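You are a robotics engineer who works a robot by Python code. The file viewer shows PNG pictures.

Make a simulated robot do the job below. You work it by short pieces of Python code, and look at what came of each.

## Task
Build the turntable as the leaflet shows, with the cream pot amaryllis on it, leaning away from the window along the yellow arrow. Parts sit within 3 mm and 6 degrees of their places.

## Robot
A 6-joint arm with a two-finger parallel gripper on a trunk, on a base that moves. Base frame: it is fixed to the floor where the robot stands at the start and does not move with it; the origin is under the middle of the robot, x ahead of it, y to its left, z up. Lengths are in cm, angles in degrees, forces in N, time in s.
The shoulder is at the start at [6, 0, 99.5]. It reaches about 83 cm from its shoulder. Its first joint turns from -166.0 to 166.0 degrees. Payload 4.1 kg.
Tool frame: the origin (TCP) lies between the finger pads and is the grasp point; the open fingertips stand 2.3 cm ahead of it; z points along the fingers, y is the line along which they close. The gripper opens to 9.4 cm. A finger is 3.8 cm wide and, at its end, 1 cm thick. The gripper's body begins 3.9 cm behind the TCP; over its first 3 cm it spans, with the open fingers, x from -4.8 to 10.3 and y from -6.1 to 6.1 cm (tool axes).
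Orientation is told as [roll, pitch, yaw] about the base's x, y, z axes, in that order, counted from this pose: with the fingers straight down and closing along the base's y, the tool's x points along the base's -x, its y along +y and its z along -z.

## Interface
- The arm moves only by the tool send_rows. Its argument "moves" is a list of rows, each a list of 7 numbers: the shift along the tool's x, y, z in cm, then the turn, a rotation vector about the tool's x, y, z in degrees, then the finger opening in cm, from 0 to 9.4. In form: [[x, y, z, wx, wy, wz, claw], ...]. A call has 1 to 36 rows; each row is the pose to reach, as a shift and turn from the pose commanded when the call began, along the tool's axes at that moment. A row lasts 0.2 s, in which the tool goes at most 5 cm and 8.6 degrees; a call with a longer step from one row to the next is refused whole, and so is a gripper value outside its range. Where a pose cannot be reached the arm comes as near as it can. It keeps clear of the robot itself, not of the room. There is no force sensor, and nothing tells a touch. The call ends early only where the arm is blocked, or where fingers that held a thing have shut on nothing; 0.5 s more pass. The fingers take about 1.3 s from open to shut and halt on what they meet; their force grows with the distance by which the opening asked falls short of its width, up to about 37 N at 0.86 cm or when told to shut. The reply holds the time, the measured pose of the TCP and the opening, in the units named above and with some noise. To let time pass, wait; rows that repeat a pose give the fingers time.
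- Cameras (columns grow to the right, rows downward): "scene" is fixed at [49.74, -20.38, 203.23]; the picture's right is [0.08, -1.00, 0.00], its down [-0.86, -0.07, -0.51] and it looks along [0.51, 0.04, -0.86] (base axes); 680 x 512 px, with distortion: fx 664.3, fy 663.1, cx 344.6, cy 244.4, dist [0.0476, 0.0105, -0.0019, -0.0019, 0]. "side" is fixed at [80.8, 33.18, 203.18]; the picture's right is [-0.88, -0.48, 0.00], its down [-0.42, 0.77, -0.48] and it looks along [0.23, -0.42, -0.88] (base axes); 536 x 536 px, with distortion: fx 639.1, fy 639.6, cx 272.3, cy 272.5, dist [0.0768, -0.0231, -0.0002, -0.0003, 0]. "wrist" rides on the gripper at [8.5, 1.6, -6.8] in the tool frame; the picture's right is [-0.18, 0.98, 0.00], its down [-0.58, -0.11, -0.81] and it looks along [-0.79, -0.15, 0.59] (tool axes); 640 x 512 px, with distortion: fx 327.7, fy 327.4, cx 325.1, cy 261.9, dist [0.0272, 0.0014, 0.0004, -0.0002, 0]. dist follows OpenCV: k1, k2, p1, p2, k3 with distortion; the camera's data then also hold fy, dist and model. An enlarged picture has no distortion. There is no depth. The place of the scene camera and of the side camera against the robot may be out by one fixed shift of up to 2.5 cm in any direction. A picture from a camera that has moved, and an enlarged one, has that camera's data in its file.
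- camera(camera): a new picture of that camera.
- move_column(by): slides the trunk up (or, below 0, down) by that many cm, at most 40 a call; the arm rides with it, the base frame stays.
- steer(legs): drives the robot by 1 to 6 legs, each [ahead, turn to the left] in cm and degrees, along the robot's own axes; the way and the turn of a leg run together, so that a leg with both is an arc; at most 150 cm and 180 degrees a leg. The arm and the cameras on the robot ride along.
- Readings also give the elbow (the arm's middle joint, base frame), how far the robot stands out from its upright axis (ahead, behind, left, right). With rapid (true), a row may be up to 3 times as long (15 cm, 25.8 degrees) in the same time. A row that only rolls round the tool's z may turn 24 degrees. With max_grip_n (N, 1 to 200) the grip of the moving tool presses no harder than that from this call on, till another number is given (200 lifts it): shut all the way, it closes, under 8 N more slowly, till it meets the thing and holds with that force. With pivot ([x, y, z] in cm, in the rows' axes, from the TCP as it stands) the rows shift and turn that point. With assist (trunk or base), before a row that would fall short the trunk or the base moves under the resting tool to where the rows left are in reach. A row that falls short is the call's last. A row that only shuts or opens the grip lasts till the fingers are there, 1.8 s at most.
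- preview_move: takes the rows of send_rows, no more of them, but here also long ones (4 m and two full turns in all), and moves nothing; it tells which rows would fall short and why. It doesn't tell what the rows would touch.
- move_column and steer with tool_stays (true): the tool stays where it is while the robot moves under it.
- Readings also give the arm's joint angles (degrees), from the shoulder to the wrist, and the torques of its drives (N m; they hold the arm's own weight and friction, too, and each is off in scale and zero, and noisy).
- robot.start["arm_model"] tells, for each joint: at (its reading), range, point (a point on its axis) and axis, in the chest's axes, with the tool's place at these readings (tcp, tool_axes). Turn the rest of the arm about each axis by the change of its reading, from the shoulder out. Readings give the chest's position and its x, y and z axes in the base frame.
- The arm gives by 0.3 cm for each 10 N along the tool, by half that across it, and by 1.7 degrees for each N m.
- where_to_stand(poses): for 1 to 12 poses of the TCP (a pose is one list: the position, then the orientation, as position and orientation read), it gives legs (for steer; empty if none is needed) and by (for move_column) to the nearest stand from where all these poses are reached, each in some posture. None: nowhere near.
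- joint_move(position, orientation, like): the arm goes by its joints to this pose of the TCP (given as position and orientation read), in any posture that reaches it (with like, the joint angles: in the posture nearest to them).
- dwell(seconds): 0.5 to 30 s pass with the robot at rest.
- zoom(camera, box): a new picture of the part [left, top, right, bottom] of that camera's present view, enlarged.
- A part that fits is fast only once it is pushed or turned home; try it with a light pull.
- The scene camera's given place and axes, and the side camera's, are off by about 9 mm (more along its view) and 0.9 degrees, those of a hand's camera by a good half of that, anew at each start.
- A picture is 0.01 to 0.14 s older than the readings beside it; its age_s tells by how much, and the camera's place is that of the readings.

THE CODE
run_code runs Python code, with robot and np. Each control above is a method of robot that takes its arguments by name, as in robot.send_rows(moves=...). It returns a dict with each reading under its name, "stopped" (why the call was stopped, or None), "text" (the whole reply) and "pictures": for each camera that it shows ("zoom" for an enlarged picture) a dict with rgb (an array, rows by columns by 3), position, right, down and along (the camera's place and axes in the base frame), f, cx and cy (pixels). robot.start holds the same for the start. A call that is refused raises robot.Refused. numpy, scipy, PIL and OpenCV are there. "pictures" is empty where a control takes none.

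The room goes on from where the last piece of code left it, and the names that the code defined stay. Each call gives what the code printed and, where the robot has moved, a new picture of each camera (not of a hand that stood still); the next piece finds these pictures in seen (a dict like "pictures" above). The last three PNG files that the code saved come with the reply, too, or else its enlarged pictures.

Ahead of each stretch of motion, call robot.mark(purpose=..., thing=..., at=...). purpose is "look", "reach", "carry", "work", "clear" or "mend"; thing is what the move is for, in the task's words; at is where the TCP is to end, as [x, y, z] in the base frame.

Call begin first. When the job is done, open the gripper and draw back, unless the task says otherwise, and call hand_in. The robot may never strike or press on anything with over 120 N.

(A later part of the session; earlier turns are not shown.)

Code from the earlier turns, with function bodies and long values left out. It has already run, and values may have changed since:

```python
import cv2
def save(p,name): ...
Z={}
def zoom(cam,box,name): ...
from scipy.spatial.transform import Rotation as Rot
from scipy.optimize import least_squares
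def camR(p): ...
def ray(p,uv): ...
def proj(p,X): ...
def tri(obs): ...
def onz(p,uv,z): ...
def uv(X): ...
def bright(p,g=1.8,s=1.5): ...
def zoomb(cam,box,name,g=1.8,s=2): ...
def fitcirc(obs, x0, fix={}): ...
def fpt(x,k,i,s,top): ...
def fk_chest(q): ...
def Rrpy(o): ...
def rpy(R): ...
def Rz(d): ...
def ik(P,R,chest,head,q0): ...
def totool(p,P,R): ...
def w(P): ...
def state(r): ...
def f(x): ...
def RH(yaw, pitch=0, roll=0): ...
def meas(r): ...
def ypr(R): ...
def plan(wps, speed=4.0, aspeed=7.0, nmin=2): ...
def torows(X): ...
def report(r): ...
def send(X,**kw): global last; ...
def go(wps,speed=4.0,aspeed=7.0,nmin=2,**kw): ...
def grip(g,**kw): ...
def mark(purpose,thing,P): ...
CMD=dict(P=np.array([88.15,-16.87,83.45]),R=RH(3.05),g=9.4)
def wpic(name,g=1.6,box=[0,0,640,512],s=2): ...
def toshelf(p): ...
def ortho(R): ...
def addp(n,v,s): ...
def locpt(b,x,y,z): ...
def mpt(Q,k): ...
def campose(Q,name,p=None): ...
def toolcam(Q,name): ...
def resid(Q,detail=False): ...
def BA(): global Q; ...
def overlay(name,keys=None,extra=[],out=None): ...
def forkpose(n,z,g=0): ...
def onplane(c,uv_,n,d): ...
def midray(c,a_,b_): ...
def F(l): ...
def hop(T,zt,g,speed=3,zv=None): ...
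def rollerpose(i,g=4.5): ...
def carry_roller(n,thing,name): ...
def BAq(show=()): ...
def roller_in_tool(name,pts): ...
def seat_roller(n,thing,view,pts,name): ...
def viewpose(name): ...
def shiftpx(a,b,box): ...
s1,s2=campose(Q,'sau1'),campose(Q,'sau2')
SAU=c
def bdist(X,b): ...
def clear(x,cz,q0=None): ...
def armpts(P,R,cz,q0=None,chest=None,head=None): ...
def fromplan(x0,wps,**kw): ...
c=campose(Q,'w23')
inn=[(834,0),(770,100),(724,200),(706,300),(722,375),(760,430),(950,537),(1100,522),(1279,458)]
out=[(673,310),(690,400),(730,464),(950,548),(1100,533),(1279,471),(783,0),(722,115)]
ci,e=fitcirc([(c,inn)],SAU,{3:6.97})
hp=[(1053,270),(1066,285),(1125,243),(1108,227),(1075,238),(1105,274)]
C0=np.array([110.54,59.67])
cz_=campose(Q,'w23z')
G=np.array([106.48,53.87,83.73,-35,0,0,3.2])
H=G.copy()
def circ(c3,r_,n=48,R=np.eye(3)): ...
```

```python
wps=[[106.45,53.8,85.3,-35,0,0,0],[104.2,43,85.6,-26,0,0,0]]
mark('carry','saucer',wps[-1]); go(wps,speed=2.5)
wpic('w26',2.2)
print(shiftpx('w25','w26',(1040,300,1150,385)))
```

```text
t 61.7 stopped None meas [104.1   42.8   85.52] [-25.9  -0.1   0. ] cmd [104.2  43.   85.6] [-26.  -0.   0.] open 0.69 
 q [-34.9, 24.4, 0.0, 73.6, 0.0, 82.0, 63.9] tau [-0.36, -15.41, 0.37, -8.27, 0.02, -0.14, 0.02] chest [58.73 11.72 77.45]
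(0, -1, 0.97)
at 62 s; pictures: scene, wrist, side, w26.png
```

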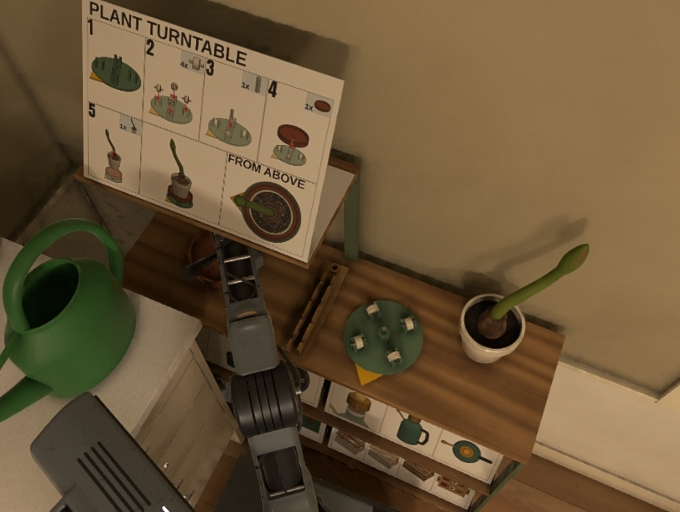

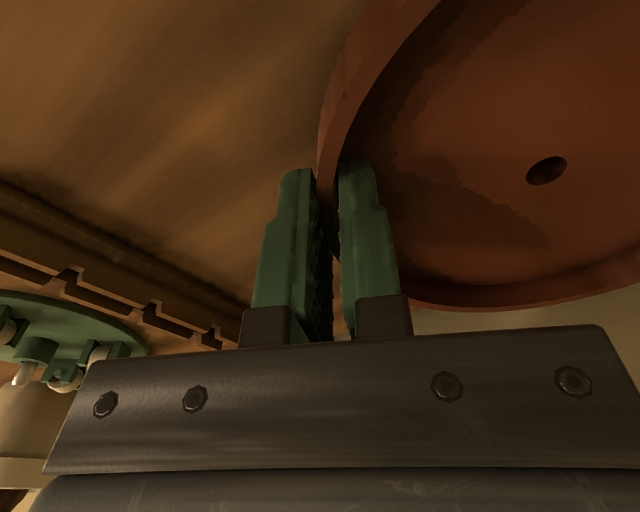

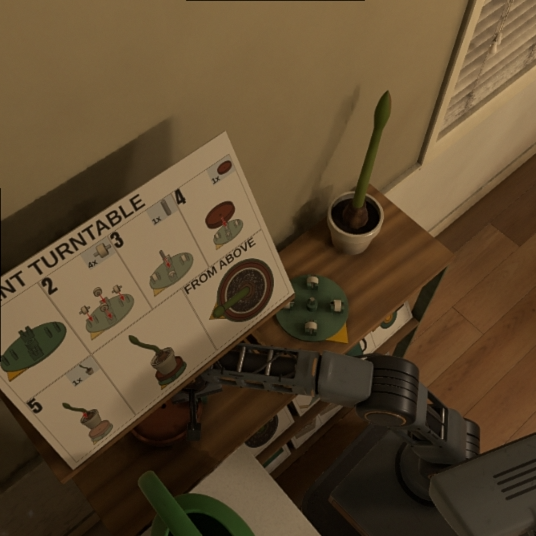

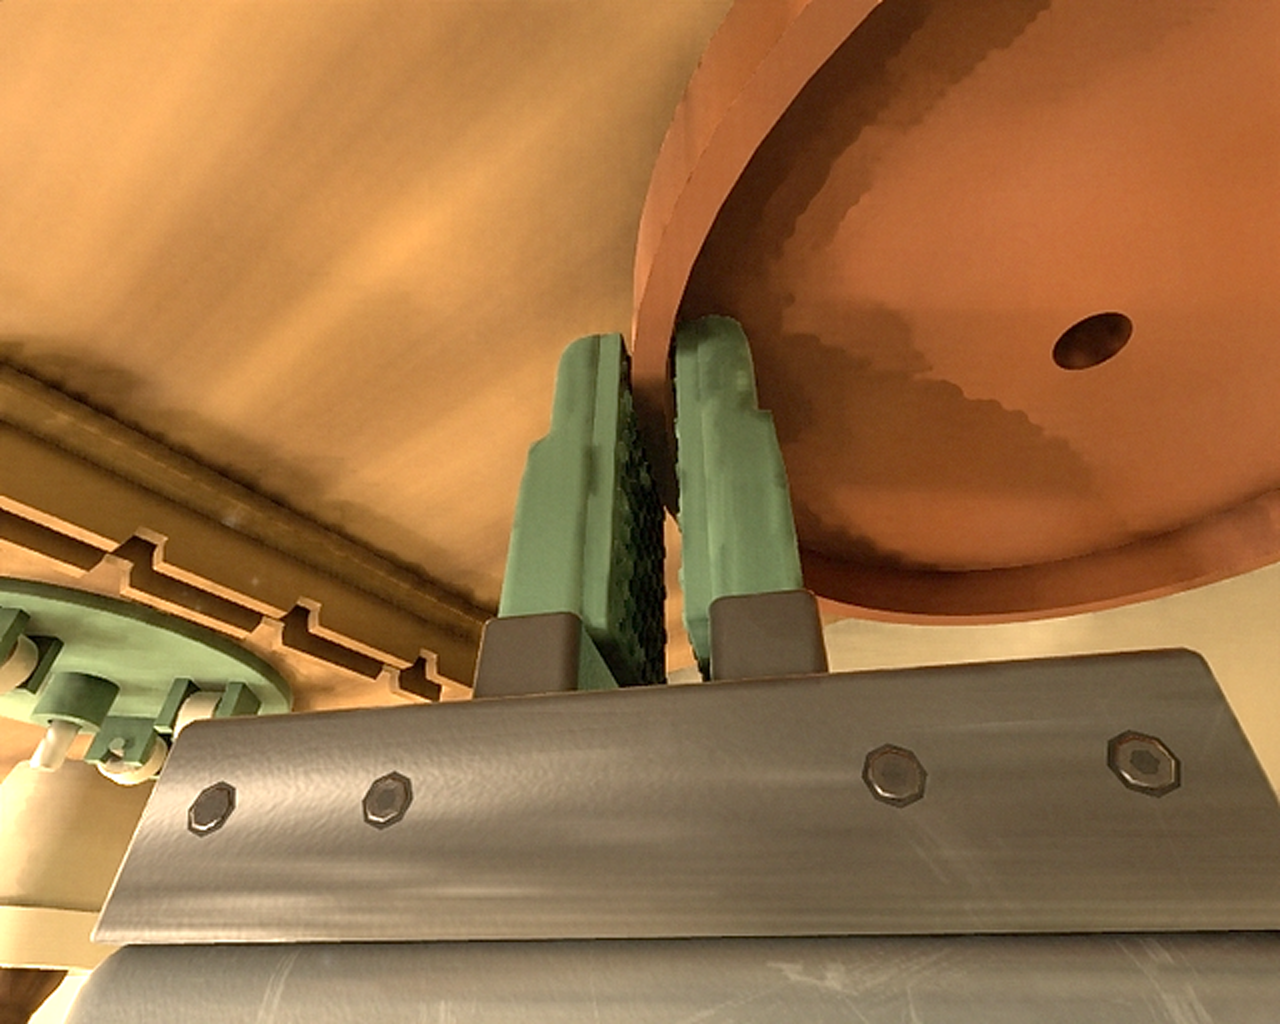

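```python
def edge_refine(name,cam,P3,rad=7,sign=0,minmag=6):
    im=cv2.GaussianBlur(Z[name]['rgb'].astype(np.float32),(0,0),1.0); uvs=proj(cam,P3); out=[]
    from scipy.ndimage import map_coordinates
    for i,a_ in enumerate(uvs):
        if not(rad<a_[0]<im.shape[1]-rad and rad<a_[1]<im.shape[0]-rad): continue
        t=uvs[(i+1)%len(uvs)]-uvs[i-1]; n=np.array([t[1],-t[0]]); n/=np.linalg.norm(n); s=np.arange(-rad,rad+.01,.25)
        pr=np.array([map_coordinates(im[...,k],[a_[1]+s*n[1],a_[0]+s*n[0]],order=1) for k in range(3)]); g=np.linalg.norm(np.gradient(pr,axis=1),axis=0)*4
        g=np.convolve(g,np.ones(5)/5,'same'); j=g.argmax()
        if g[j]>minmag and 2<j<len(s)-3: out.append(a_+s[j]*n)
    return np.array(out)
def fit_body(name,cam,circles,x0,mask=None,prior=None):
    # circles: (height above origin along the axis, radius); x = origin, tilt rotvec xy (deg)
    x=np.array(x0,float)
    for rad in (9,4,3):
        R=Rot.from_rotvec([x[3],x[4],0],degrees=True).as_matrix()
        E=[edge_refine(name,cam,circ(x[:3]+R@[0,0,h],r_,160 if r_>2 else 30,R),rad) for h,r_ in circles]
        if mask: E=[np.array([e_ for e_ in e if mask(e_)]) for e in E]
        D=[np.array([ray(cam,e_)[1] for e_ in e]) for e in E]; o=cam['position']
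        def f(x):
            R=Rot.from_rotvec([x[3],x[4],0],degrees=True).as_matrix(); n=R[:,2]; rs=[]
            for (h,r_),d in zip(circles,D):
                if len(d)==0: continue
                c_=x[:3]+h*n; X=o+d*(((c_-o)@n)/(d@n))[:,None]; rs.append(np.linalg.norm(X-c_,axis=1)-r_)
            if prior is not None: rs.append((x-x0)*prior)
            return np.concatenate(rs)
        s=least_squares(f,x,loss='cauchy',f_scale=.02); x=s.x
    return x,[len(e) for e in E],round(float(np.median(np.abs(s.fun))),3)
nofing=lambda e:not(500<e[0]<840 and e[1]>300) and e[1]<640
SC=[(0,.565),(-1.24,6.95),(-1.24,7.46)]
for n_ in('w25','w26'): xs,*o_=fit_body(n_,toolcam(Q,n_),SC,[0,7.07,2.47,0,0],nofing); print(n_,xs,o_)
hb=mpt(Q,('hub',)); yaw=-15
T=np.r_[hb-RH(yaw)@np.r_[xs[:2],0],yaw,0,0,0]; T[2]=88.7; print(T)
WOUT=[[102,35,86.8,-20,0,0,0],[97.5,27,87.25,-15,0,0,0],[97.5,18,88.1,-15,0,0,0],[99.5,11,89.5,-15,0,0,0],T]
X=plan(WOUT,3); CH=(58.72,11.72,3.15); print(min(clear(x,77.45)[2][0] for x in X))
assert abs(xs[1]-7.07)<.3 and abs(xs[0])<.4
mark('carry','saucer',T); send(X)
wpic('w27',2); overlay('w27',extra=[Q['arR'],Q['arL']])
```

```text
w25 [ 0.05  6.98  2.44 -0.18  0.37] [[30, 46, 42], 0.01]
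w26 [0.05 6.98 2.46 0.   0.41] [[30, 43, 36], 0.009]
[102.67   5.28  88.7  -15.     0.     0.     0.  ]
(1.3, 'fore', 'ledge')
t 65.2 stopped None meas [102.66   5.11  88.52] [-15.   -0.    0.1] cmd [102.67   5.28  88.7 ] [-15.  -0.   0.] open 0.69 
 q [13.5, 2.1, 0.0, 97.9, 0.1, 80.1, 4.6] tau [-0.51, -10.43, 0.21, -7.9, 0.1, -0.02, 0.0] chest [58.72 11.71 77.45]
at 65 s; pictures: scene, wrist, side, w27.png
```

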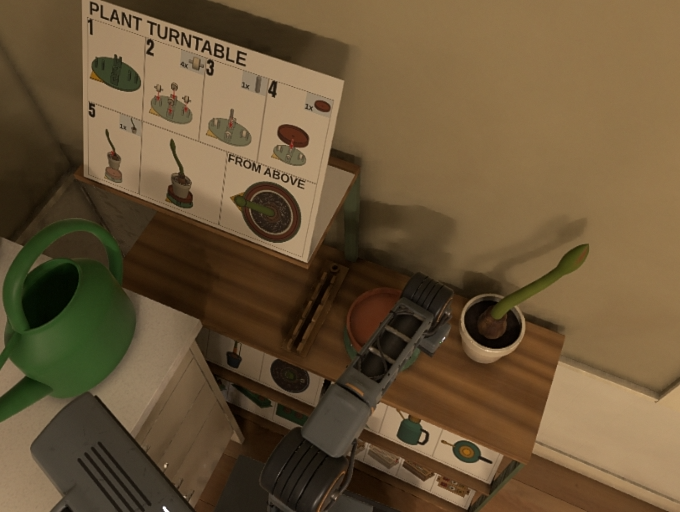

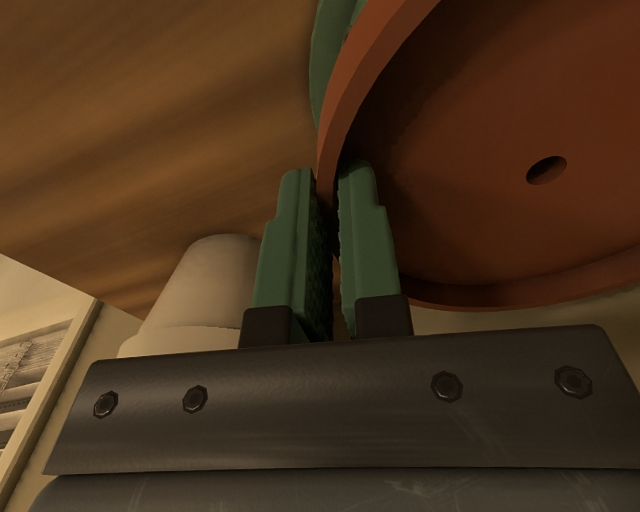

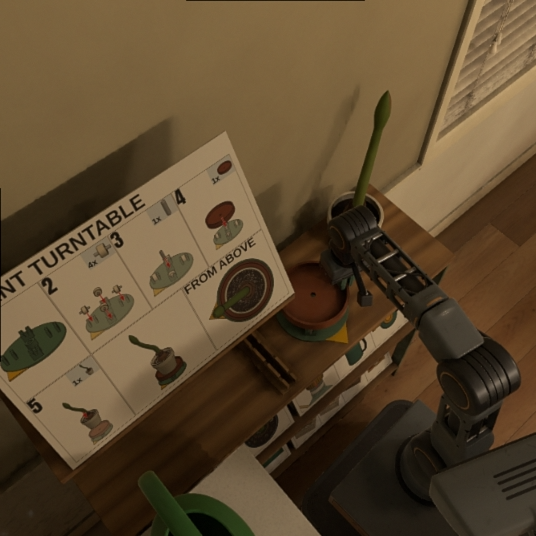

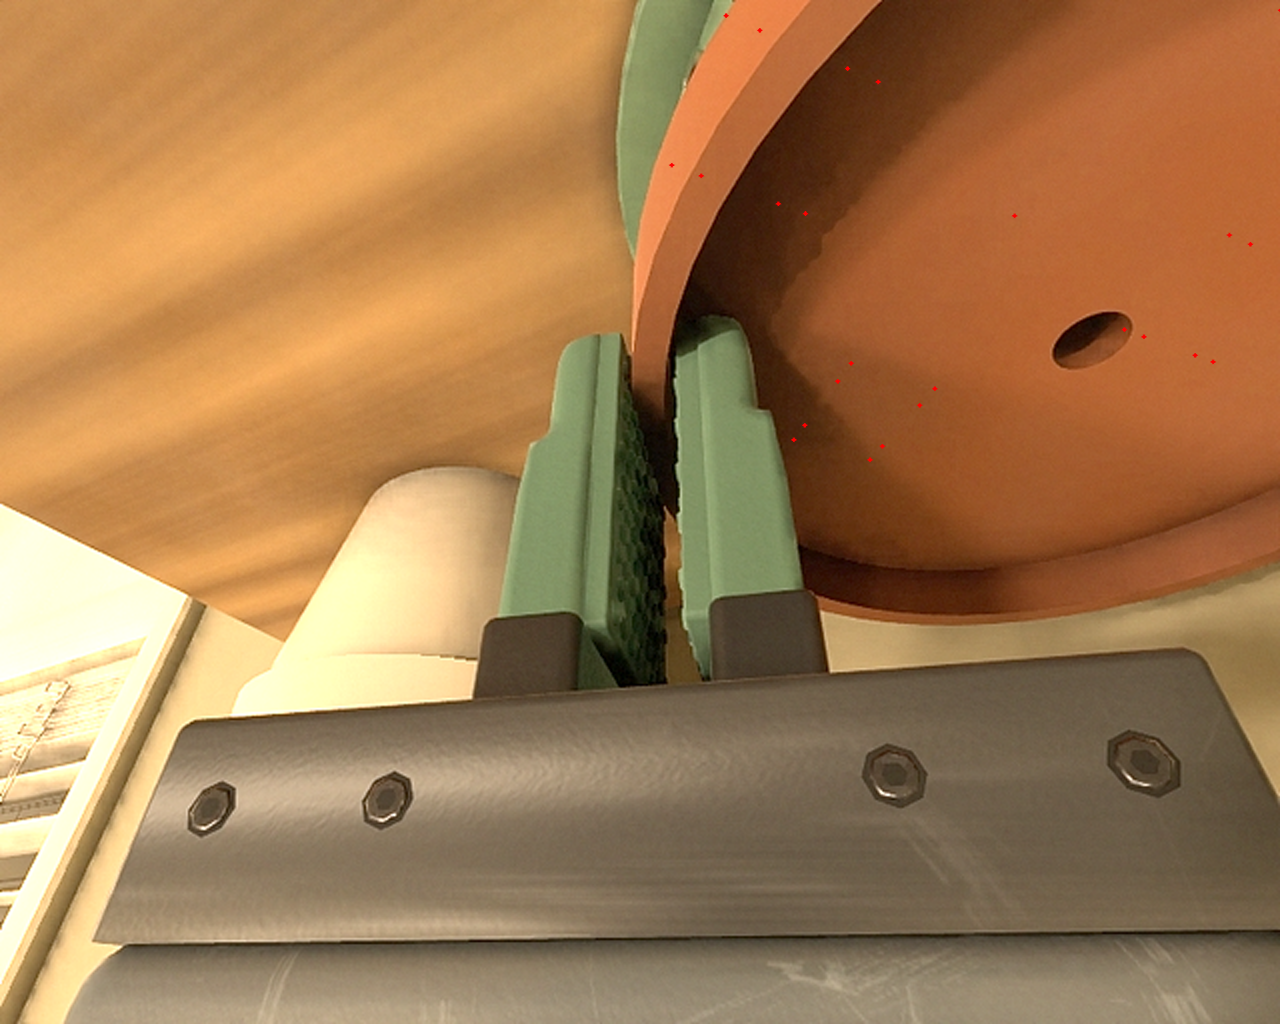

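```python
p=zoomb('scene',[328,280,441,385],'s_sc'); p=zoomb('side',[268,255,358,350],'s_sd')
xs,*o_=fit_body('w27',toolcam(Q,'w27'),SC,xs,nofing); print(xs,o_)
cp=CMD['P']+CMD['R']@xs[:3]; print('pred',cp)
def fit_multi(names,circles,x0,free=(0,1,2),masks={},rads=(12,5,3)):
    x=np.array(x0,float); cams={n:campose(Q,n) for n in names}; free=list(free)
    for rad in rads:
        R=Rot.from_rotvec([x[3],x[4],0],degrees=True).as_matrix(); D={}
        for n in names:
            for j,(h,r_) in enumerate(circles):
                e=edge_refine(n,cams[n],circ(x[:3]+R@[0,0,h],r_,160 if r_>2 else 30,R),rad,minmag=3)
                e=[e_ for e_ in e if masks.get(n,lambda a:True)(e_)]
                if len(e): D[n,j]=np.array([ray(cams[n],e_)[1] for e_ in e])
        def f(y,det=False):
            z=x.copy(); z[free]=y; R=Rot.from_rotvec([z[3],z[4],0],degrees=True).as_matrix(); nn=R[:,2]; rs={}
            for (n,j),d in D.items():
                h,r_=circles[j]; o=cams[n]['position']; c_=z[:3]+h*nn; X=o+d*(((c_-o)@nn)/(d@nn))[:,None]; rs[n,j]=np.linalg.norm(X-c_,axis=1)-r_
            return rs if det else np.concatenate(list(rs.values()))
        s=least_squares(f,x[free],loss='cauchy',f_scale=.02); x[free]=s.x
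    return x,{k:(len(v),round(float(np.median(v)),3),round(float(np.median(np.abs(v))),3)) for k,v in f(s.x,True).items()}
SCW=[(0,.565),(1.24,6.95),(1.24,7.46)]
xw,o_=fit_multi(['s_sc','s_sd'],SCW,np.r_[cp,0,0]); print(xw,o_,'hub',hb)
for n_ in('s_sc','s_sd'): overlay(n_,keys=[],extra=[Q['arR'],Q['arL']]+sum([circ(xw[:3]+[0,0,h],r_,48 if r_>2 else 8) for h,r_ in SCW],[])+circ((hb[0],hb[1],80.6),7.96))
overlay('w27',keys=[],extra=circ((hb[0],hb[1],80.6),7.96,100))
```

```text
[0.06 6.98 2.48 0.11 0.41] [[30, 40, 42], 0.011]
pred [104.42  12.03  86.22]
[104.53  11.93  86.08   0.     0.  ] {('s_sc', 0): (4, 0.034, 0.034), ('s_sc', 1): (74, 0.002, 0.015), ('s_sc', 2): (93, -0.004, 0.013), ('s_sd', 0): (29, 0.003, 0.007), ('s_sd', 1): (86, 0.02, 0.02), ('s_sd', 2): (88, 0.015, 0.016)} hub [104.42  12.03  82.36]
at 65 s; pictures: s_sc.png, s_sd.png, w27.png
```

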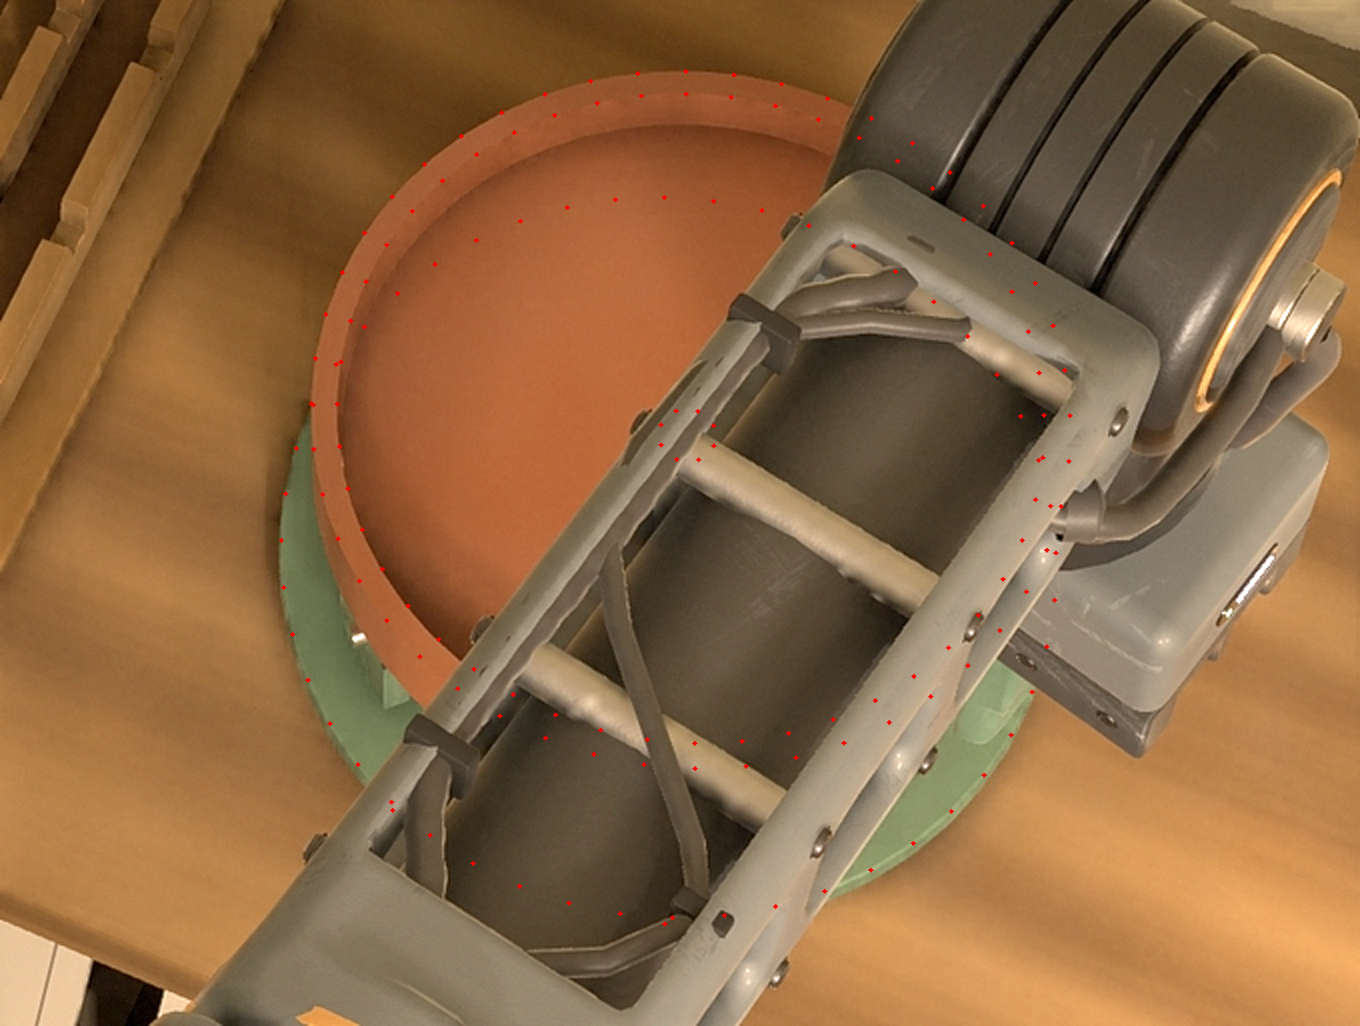

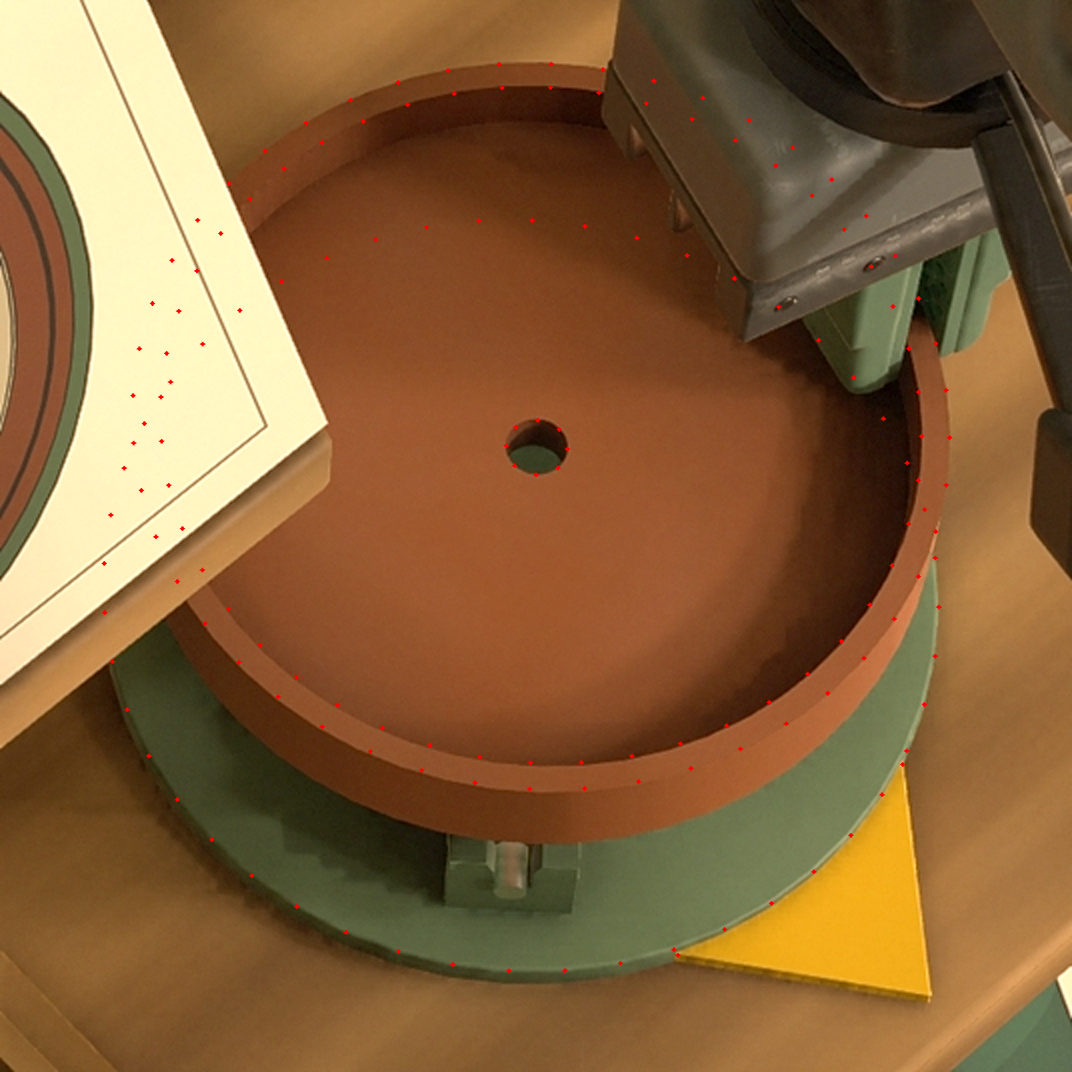

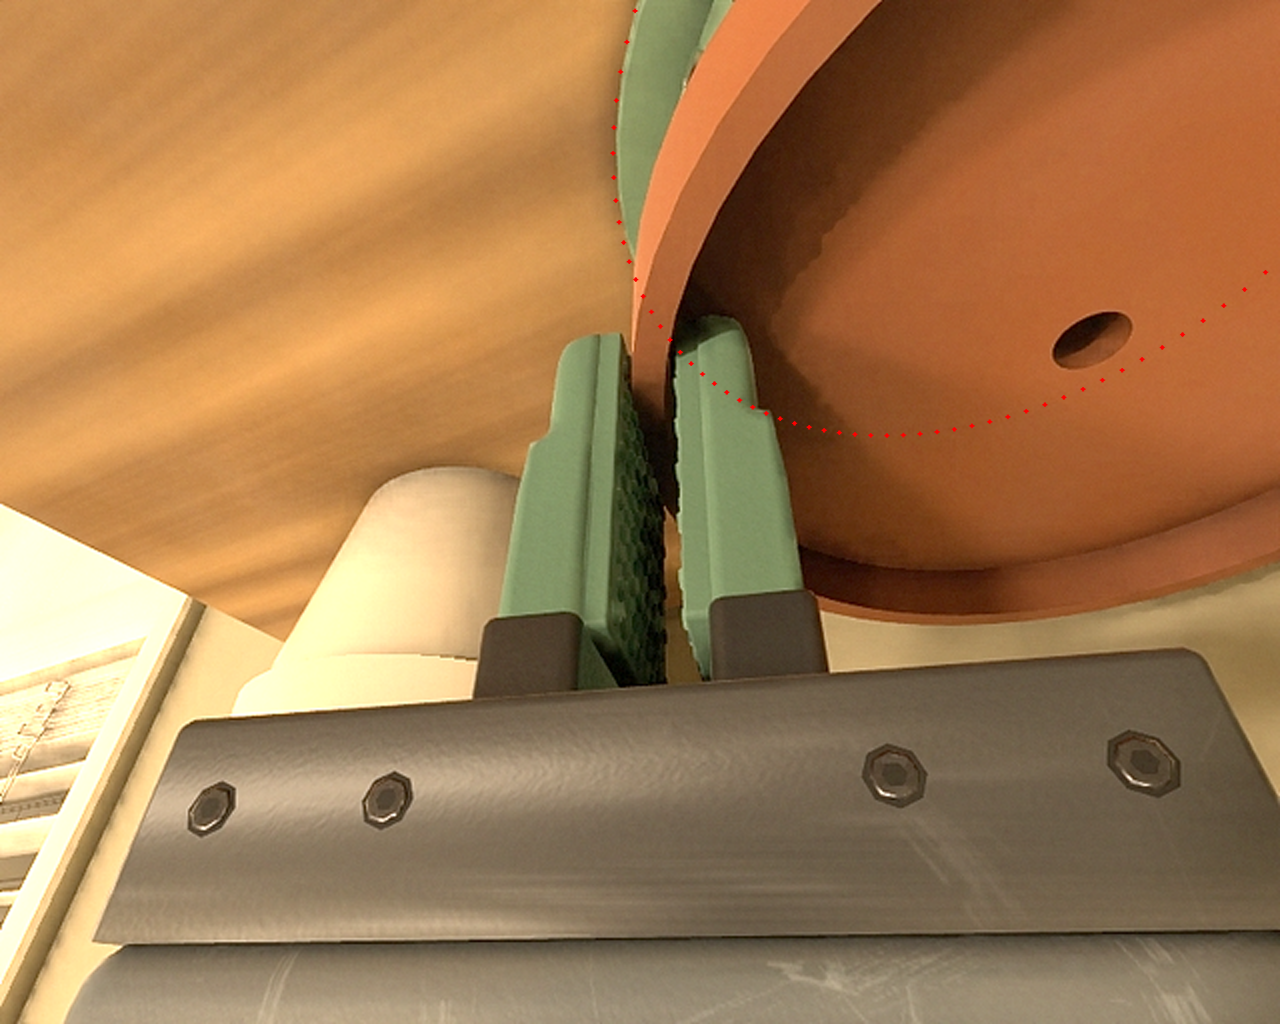

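```python
P=CMD['P']; T=np.array([P[0]-.08,P[1]+.08,87.1,-15,0,0,0]); H=T.copy(); H[2]=88.4
mark('carry','saucer',T); go([H,T],speed=.5)
wpic('w28',2); p=wpic('w28z',2.5,[490,120,600,220],1.2)
p=zoomb('scene',[328,280,441,385],'s_sc'); p=zoomb('side',[268,255,358,350],'s_sd')
xs,*o_=fit_body('w28',toolcam(Q,'w28'),SC,xs,nofing); print(xs,o_)
xw,o_=fit_multi(['s_sc','s_sd'],SCW,[hb[0],hb[1],84.5,0,0]); print(xw,o_,'hub',hb)
```

```text
t 66.9 stopped None meas [102.66   5.3   87.12] [-15.   -0.    0.1] cmd [102.59   5.36  87.1 ] [-15.  -0.   0.] open 0.69 
 q [13.2, 2.1, 0.0, 100.4, 0.1, 77.4, 5.0] tau [0.59, -9.82, 0.22, -8.09, 0.18, -0.01, -0.06] chest [58.72 11.71 77.45]
[0.06 6.98 2.49 0.16 0.36] [[30, 39, 40], 0.01]
[104.46  12.19  84.5    0.     0.  ] {('s_sc', 0): (10, 0.019, 0.024), ('s_sc', 1): (77, 0.0, 0.012), ('s_sc', 2): (90, 0.001, 0.01), ('s_sd', 0): (18, -0.02, 0.029), ('s_sd', 1): (86, 0.007, 0.008), ('s_sd', 2): (77, 0.006, 0.007)} hub [104.42  12.03  82.36]
at 67 s; pictures: scene, wrist, side, w28z.png, s_sc.png, s_sd.png
```

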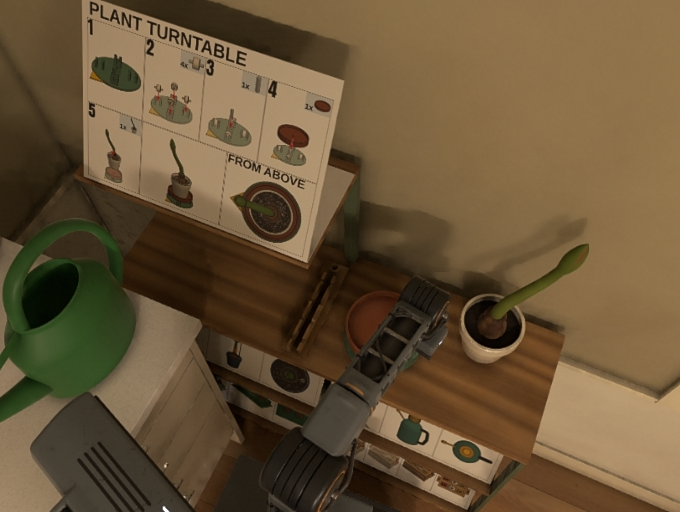

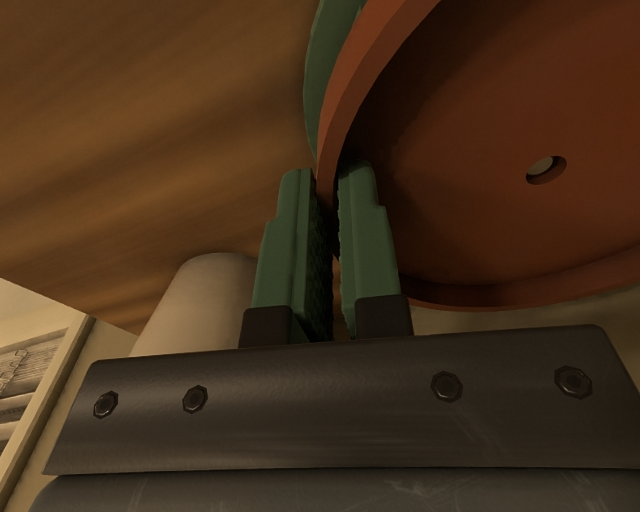

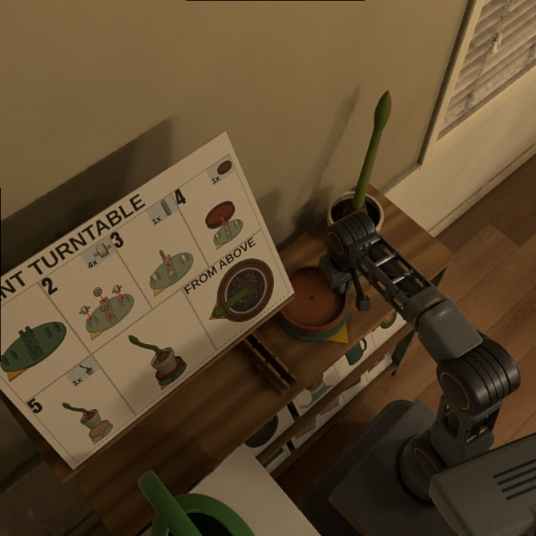

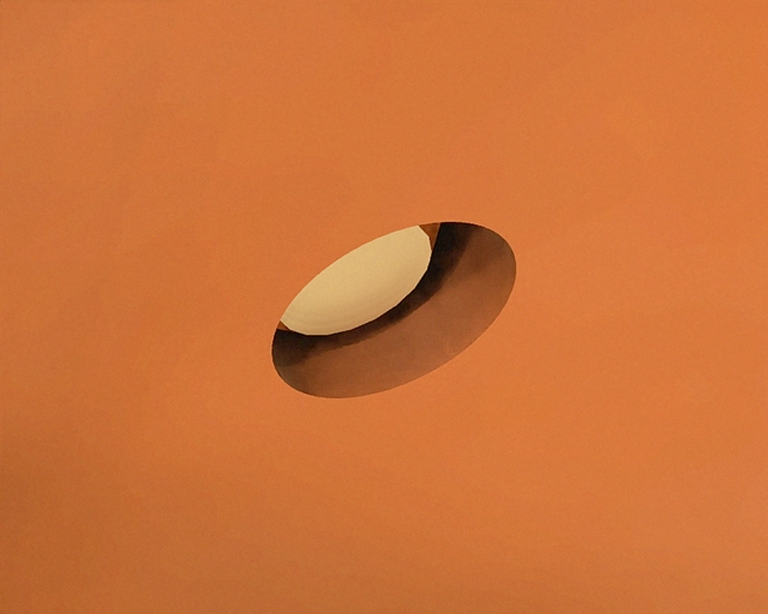

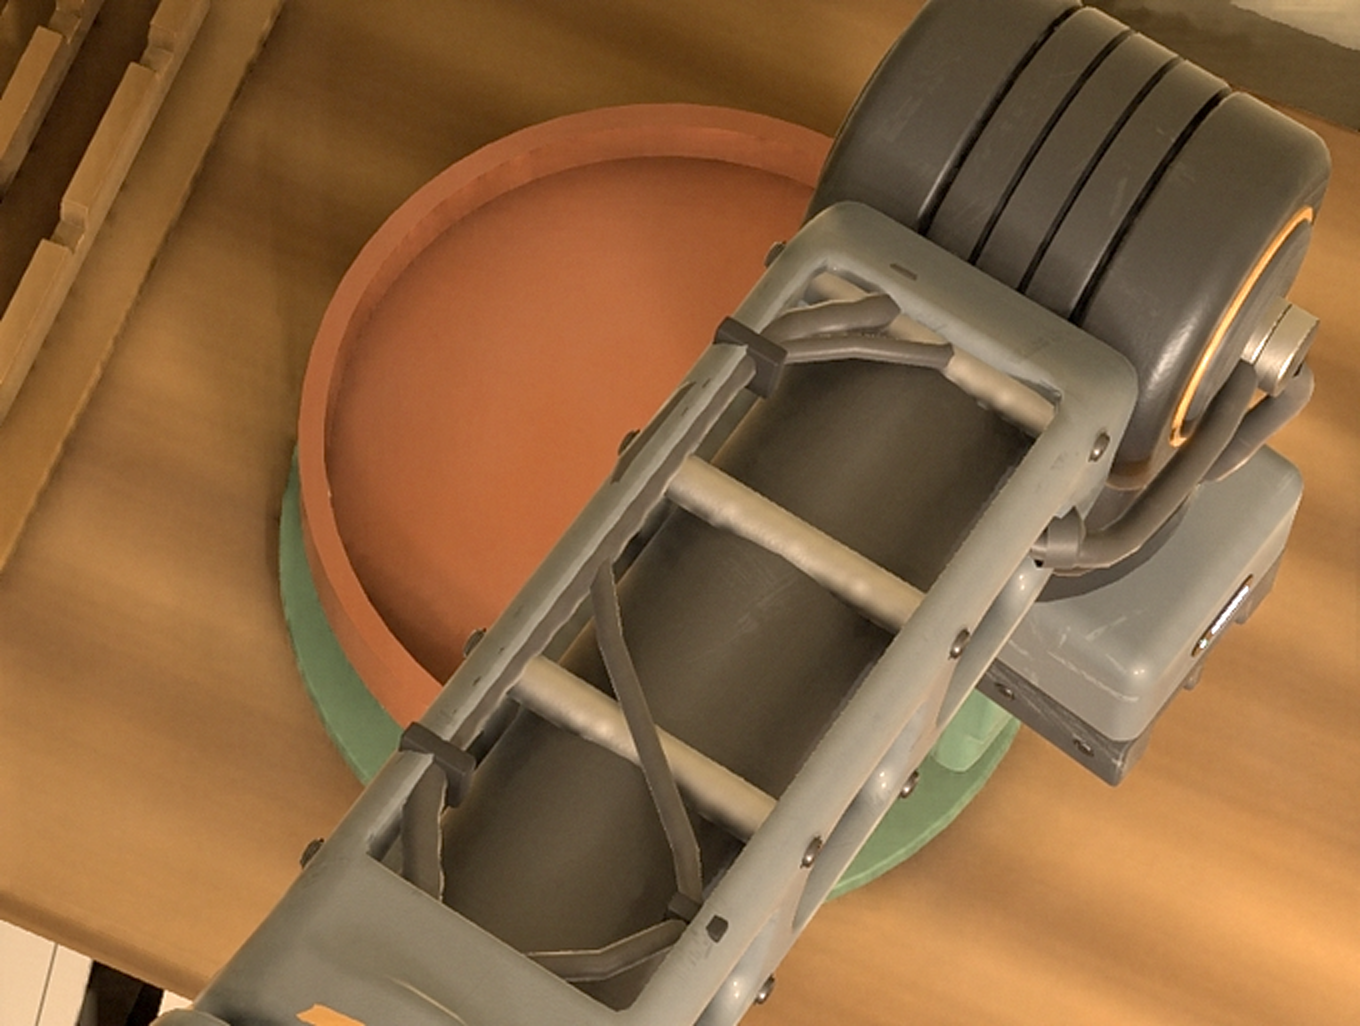

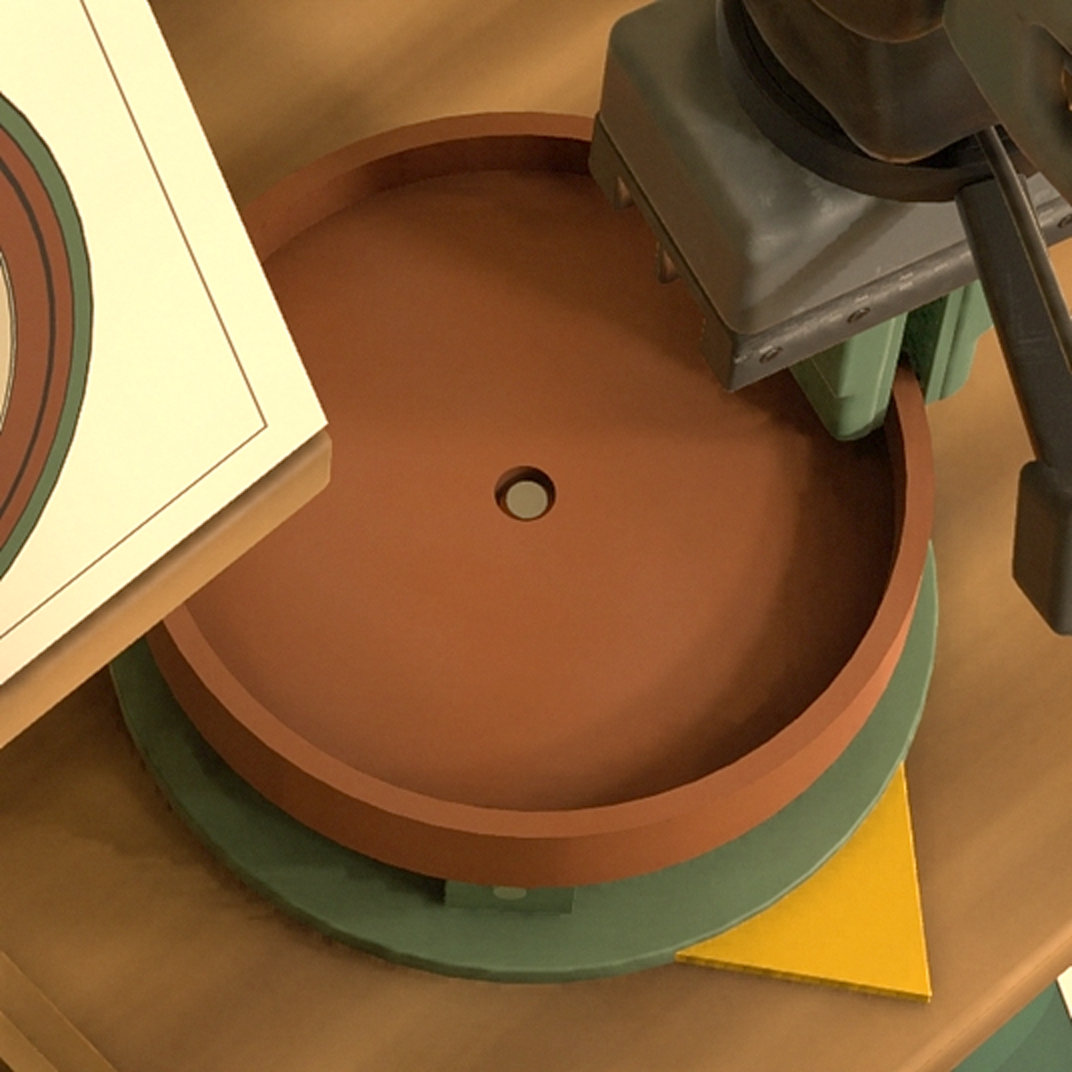

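```python
P=CMD['P']; T=np.array([P[0]-.03,P[1]-.13,87.02,-15,0,0,0]); T2=T.copy(); T2[6]=2.6
mark('carry','saucer',T); send([T,T,T2])
p=zoomb('scene',[328,280,441,385],'s_sc'); p=zoomb('side',[268,255,358,350],'s_sd')
xw,o_=fit_multi(['s_sc','s_sd'],SCW,[hb[0],hb[1],84.5,0,0]); print(xw,o_,'hub',hb)
p1,p2=campose(Q,'pot1'),campose(Q,'pot2')
c,e=fitcirc([(p1,[(650,134),(339,420),(725,771),(1036,480),(480,685),(940,707),(430,215)]),(p2,[(510,217),(249,460),(562,710),(843,480),(350,638),(750,648)])],[111,-7,90,5.5]);print('inner rim',c,e); POT=c
xp,o_=fit_multi(['pot1','pot2'],[(0,c[3])],np.r_[c[:3],0,0],rads=(6,3)); print(xp,o_)
fx={0:xp[0],1:xp[1]}
print('outer rim',fitcirc([(p1,[(650,101),(1075,490),(400,187)]),(p2,[(510,192),(876,470),(780,290)])],[0,0,87,6],{**fx,2:c[2]-.1}))
print('band bottom',fitcirc([(p1,[(700,871),(277,490),(400,750),(900,815)]),(p2,[(550,813),(320,738),(204,510),(750,752)]),(campose(Q,'w19'),[(50,609),(200,616),(300,629)])],[0,0,88,6],fx))
print('bottom',fitcirc([(p1,[(610,946),(370,836),(740,910),(480,915)]),(p2,[(500,948),(350,905),(640,902)]),(campose(Q,'w19'),[(50,354),(200,379),(270,410)])],[0,0,80,4],fx))
print('soil',fitcirc([(p1,[(620,187),(470,218),(990,440)]),(p2,[(480,277),(340,325),(790,410)])],[0,0,88,5.3],{**fx,3:c[3]-.1}))
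print('stalk base',fitcirc([(p1,[(740,412),(662,345),(690,395),(795,392)]),(p2,[(570,392),(507,335),(530,378),(620,372)])],[111,-7,94,1]))
ps,pd=campose(Q,'pot_sc'),campose(Q,'pot_sd')
TIP,e=tri([(ps,(572,51)),(pd,(321,30))]); d=TIP[:2]-xp[:2]; LEAN=np.degrees(np.arctan2(d[1],d[0])); print('tip',TIP,e,'lean',LEAN,np.linalg.norm(d))
n=np.array([-d[1],d[0],0])/np.linalg.norm(d); STK=[]
for a_ in [(240,305),(258,280),(285,258),(340,230),(400,197),(440,172),(472,149),(520,105),(550,75),(572,51)]:
    X=onplane(ps,a_,n,n@xp[:3]); STK.append(((X[:2]-xp[:2])@d/np.linalg.norm(d),X[2])); 
STK=np.array(STK); print(STK)
p=zoomb('scene',[222,160,322,250],'leafAbove',1.4)
```

```text
t 68.1 stopped None meas [102.63   5.16  86.98] [-15.   -0.    0.1] cmd [102.56   5.23  87.02] [-15.  -0.   0.] open 2.59 
 q [13.4, 2.2, 0.0, 100.6, 0.1, 77.3, 4.7] tau [0.31, -9.63, 0.5, -7.62, 0.06, 0.04, 0.0] chest [58.72 11.71 77.45]
[104.42  12.03  84.39   0.     0.  ] {('s_sc', 0): (10, -0.021, 0.026), ('s_sc', 1): (79, 0.001, 0.009), ('s_sc', 2): (88, 0.001, 0.008), ('s_sd', 0): (30, 0.002, 0.021), ('s_sd', 1): (110, 0.018, 0.018), ('s_sd', 2): (103, 0.018, 0.018)} hub [104.42  12.03  82.36]
inner rim [111.35  -6.89  90.05   5.38] 0.034
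[111.32  -6.84  90.1    0.     0.  ] {('pot1', 0): (147, 0.004, 0.004), ('pot2', 0): (149, -0.0, 0.006)}
outer rim (array([111.32,  -6.84,  89.95,   6.03]), 0.021)
band bottom (array([111.32,  -6.84,  87.63,   6.01]), 0.046)
bottom (array([111.32,  -6.84,  80.02,   4.36]), 0.045)
soil (array([111.32,  -6.84,  88.46,   5.28]), 0.051)
stalk base (array([111.35,  -6.9 ,  93.7 ,   1.09]), 0.012)
tip [115.78 -15.23 117.28] [0.08, 0.08] lean -62.04922485188732 9.503872273638517
[[  0.08  93.93]
 [  0.42  96.77]
 [  1.26  99.08]
 [  3.32 101.75]
 [  5.41 104.81]
 [  6.68 107.08]
 [  7.58 109.13]
 [  8.62 112.97]
 [  9.17 115.47]
 [  9.5  117.41]]
at 68 s; pictures: scene, wrist, side, s_sc.png, s_sd.png, leafAbove.png
```

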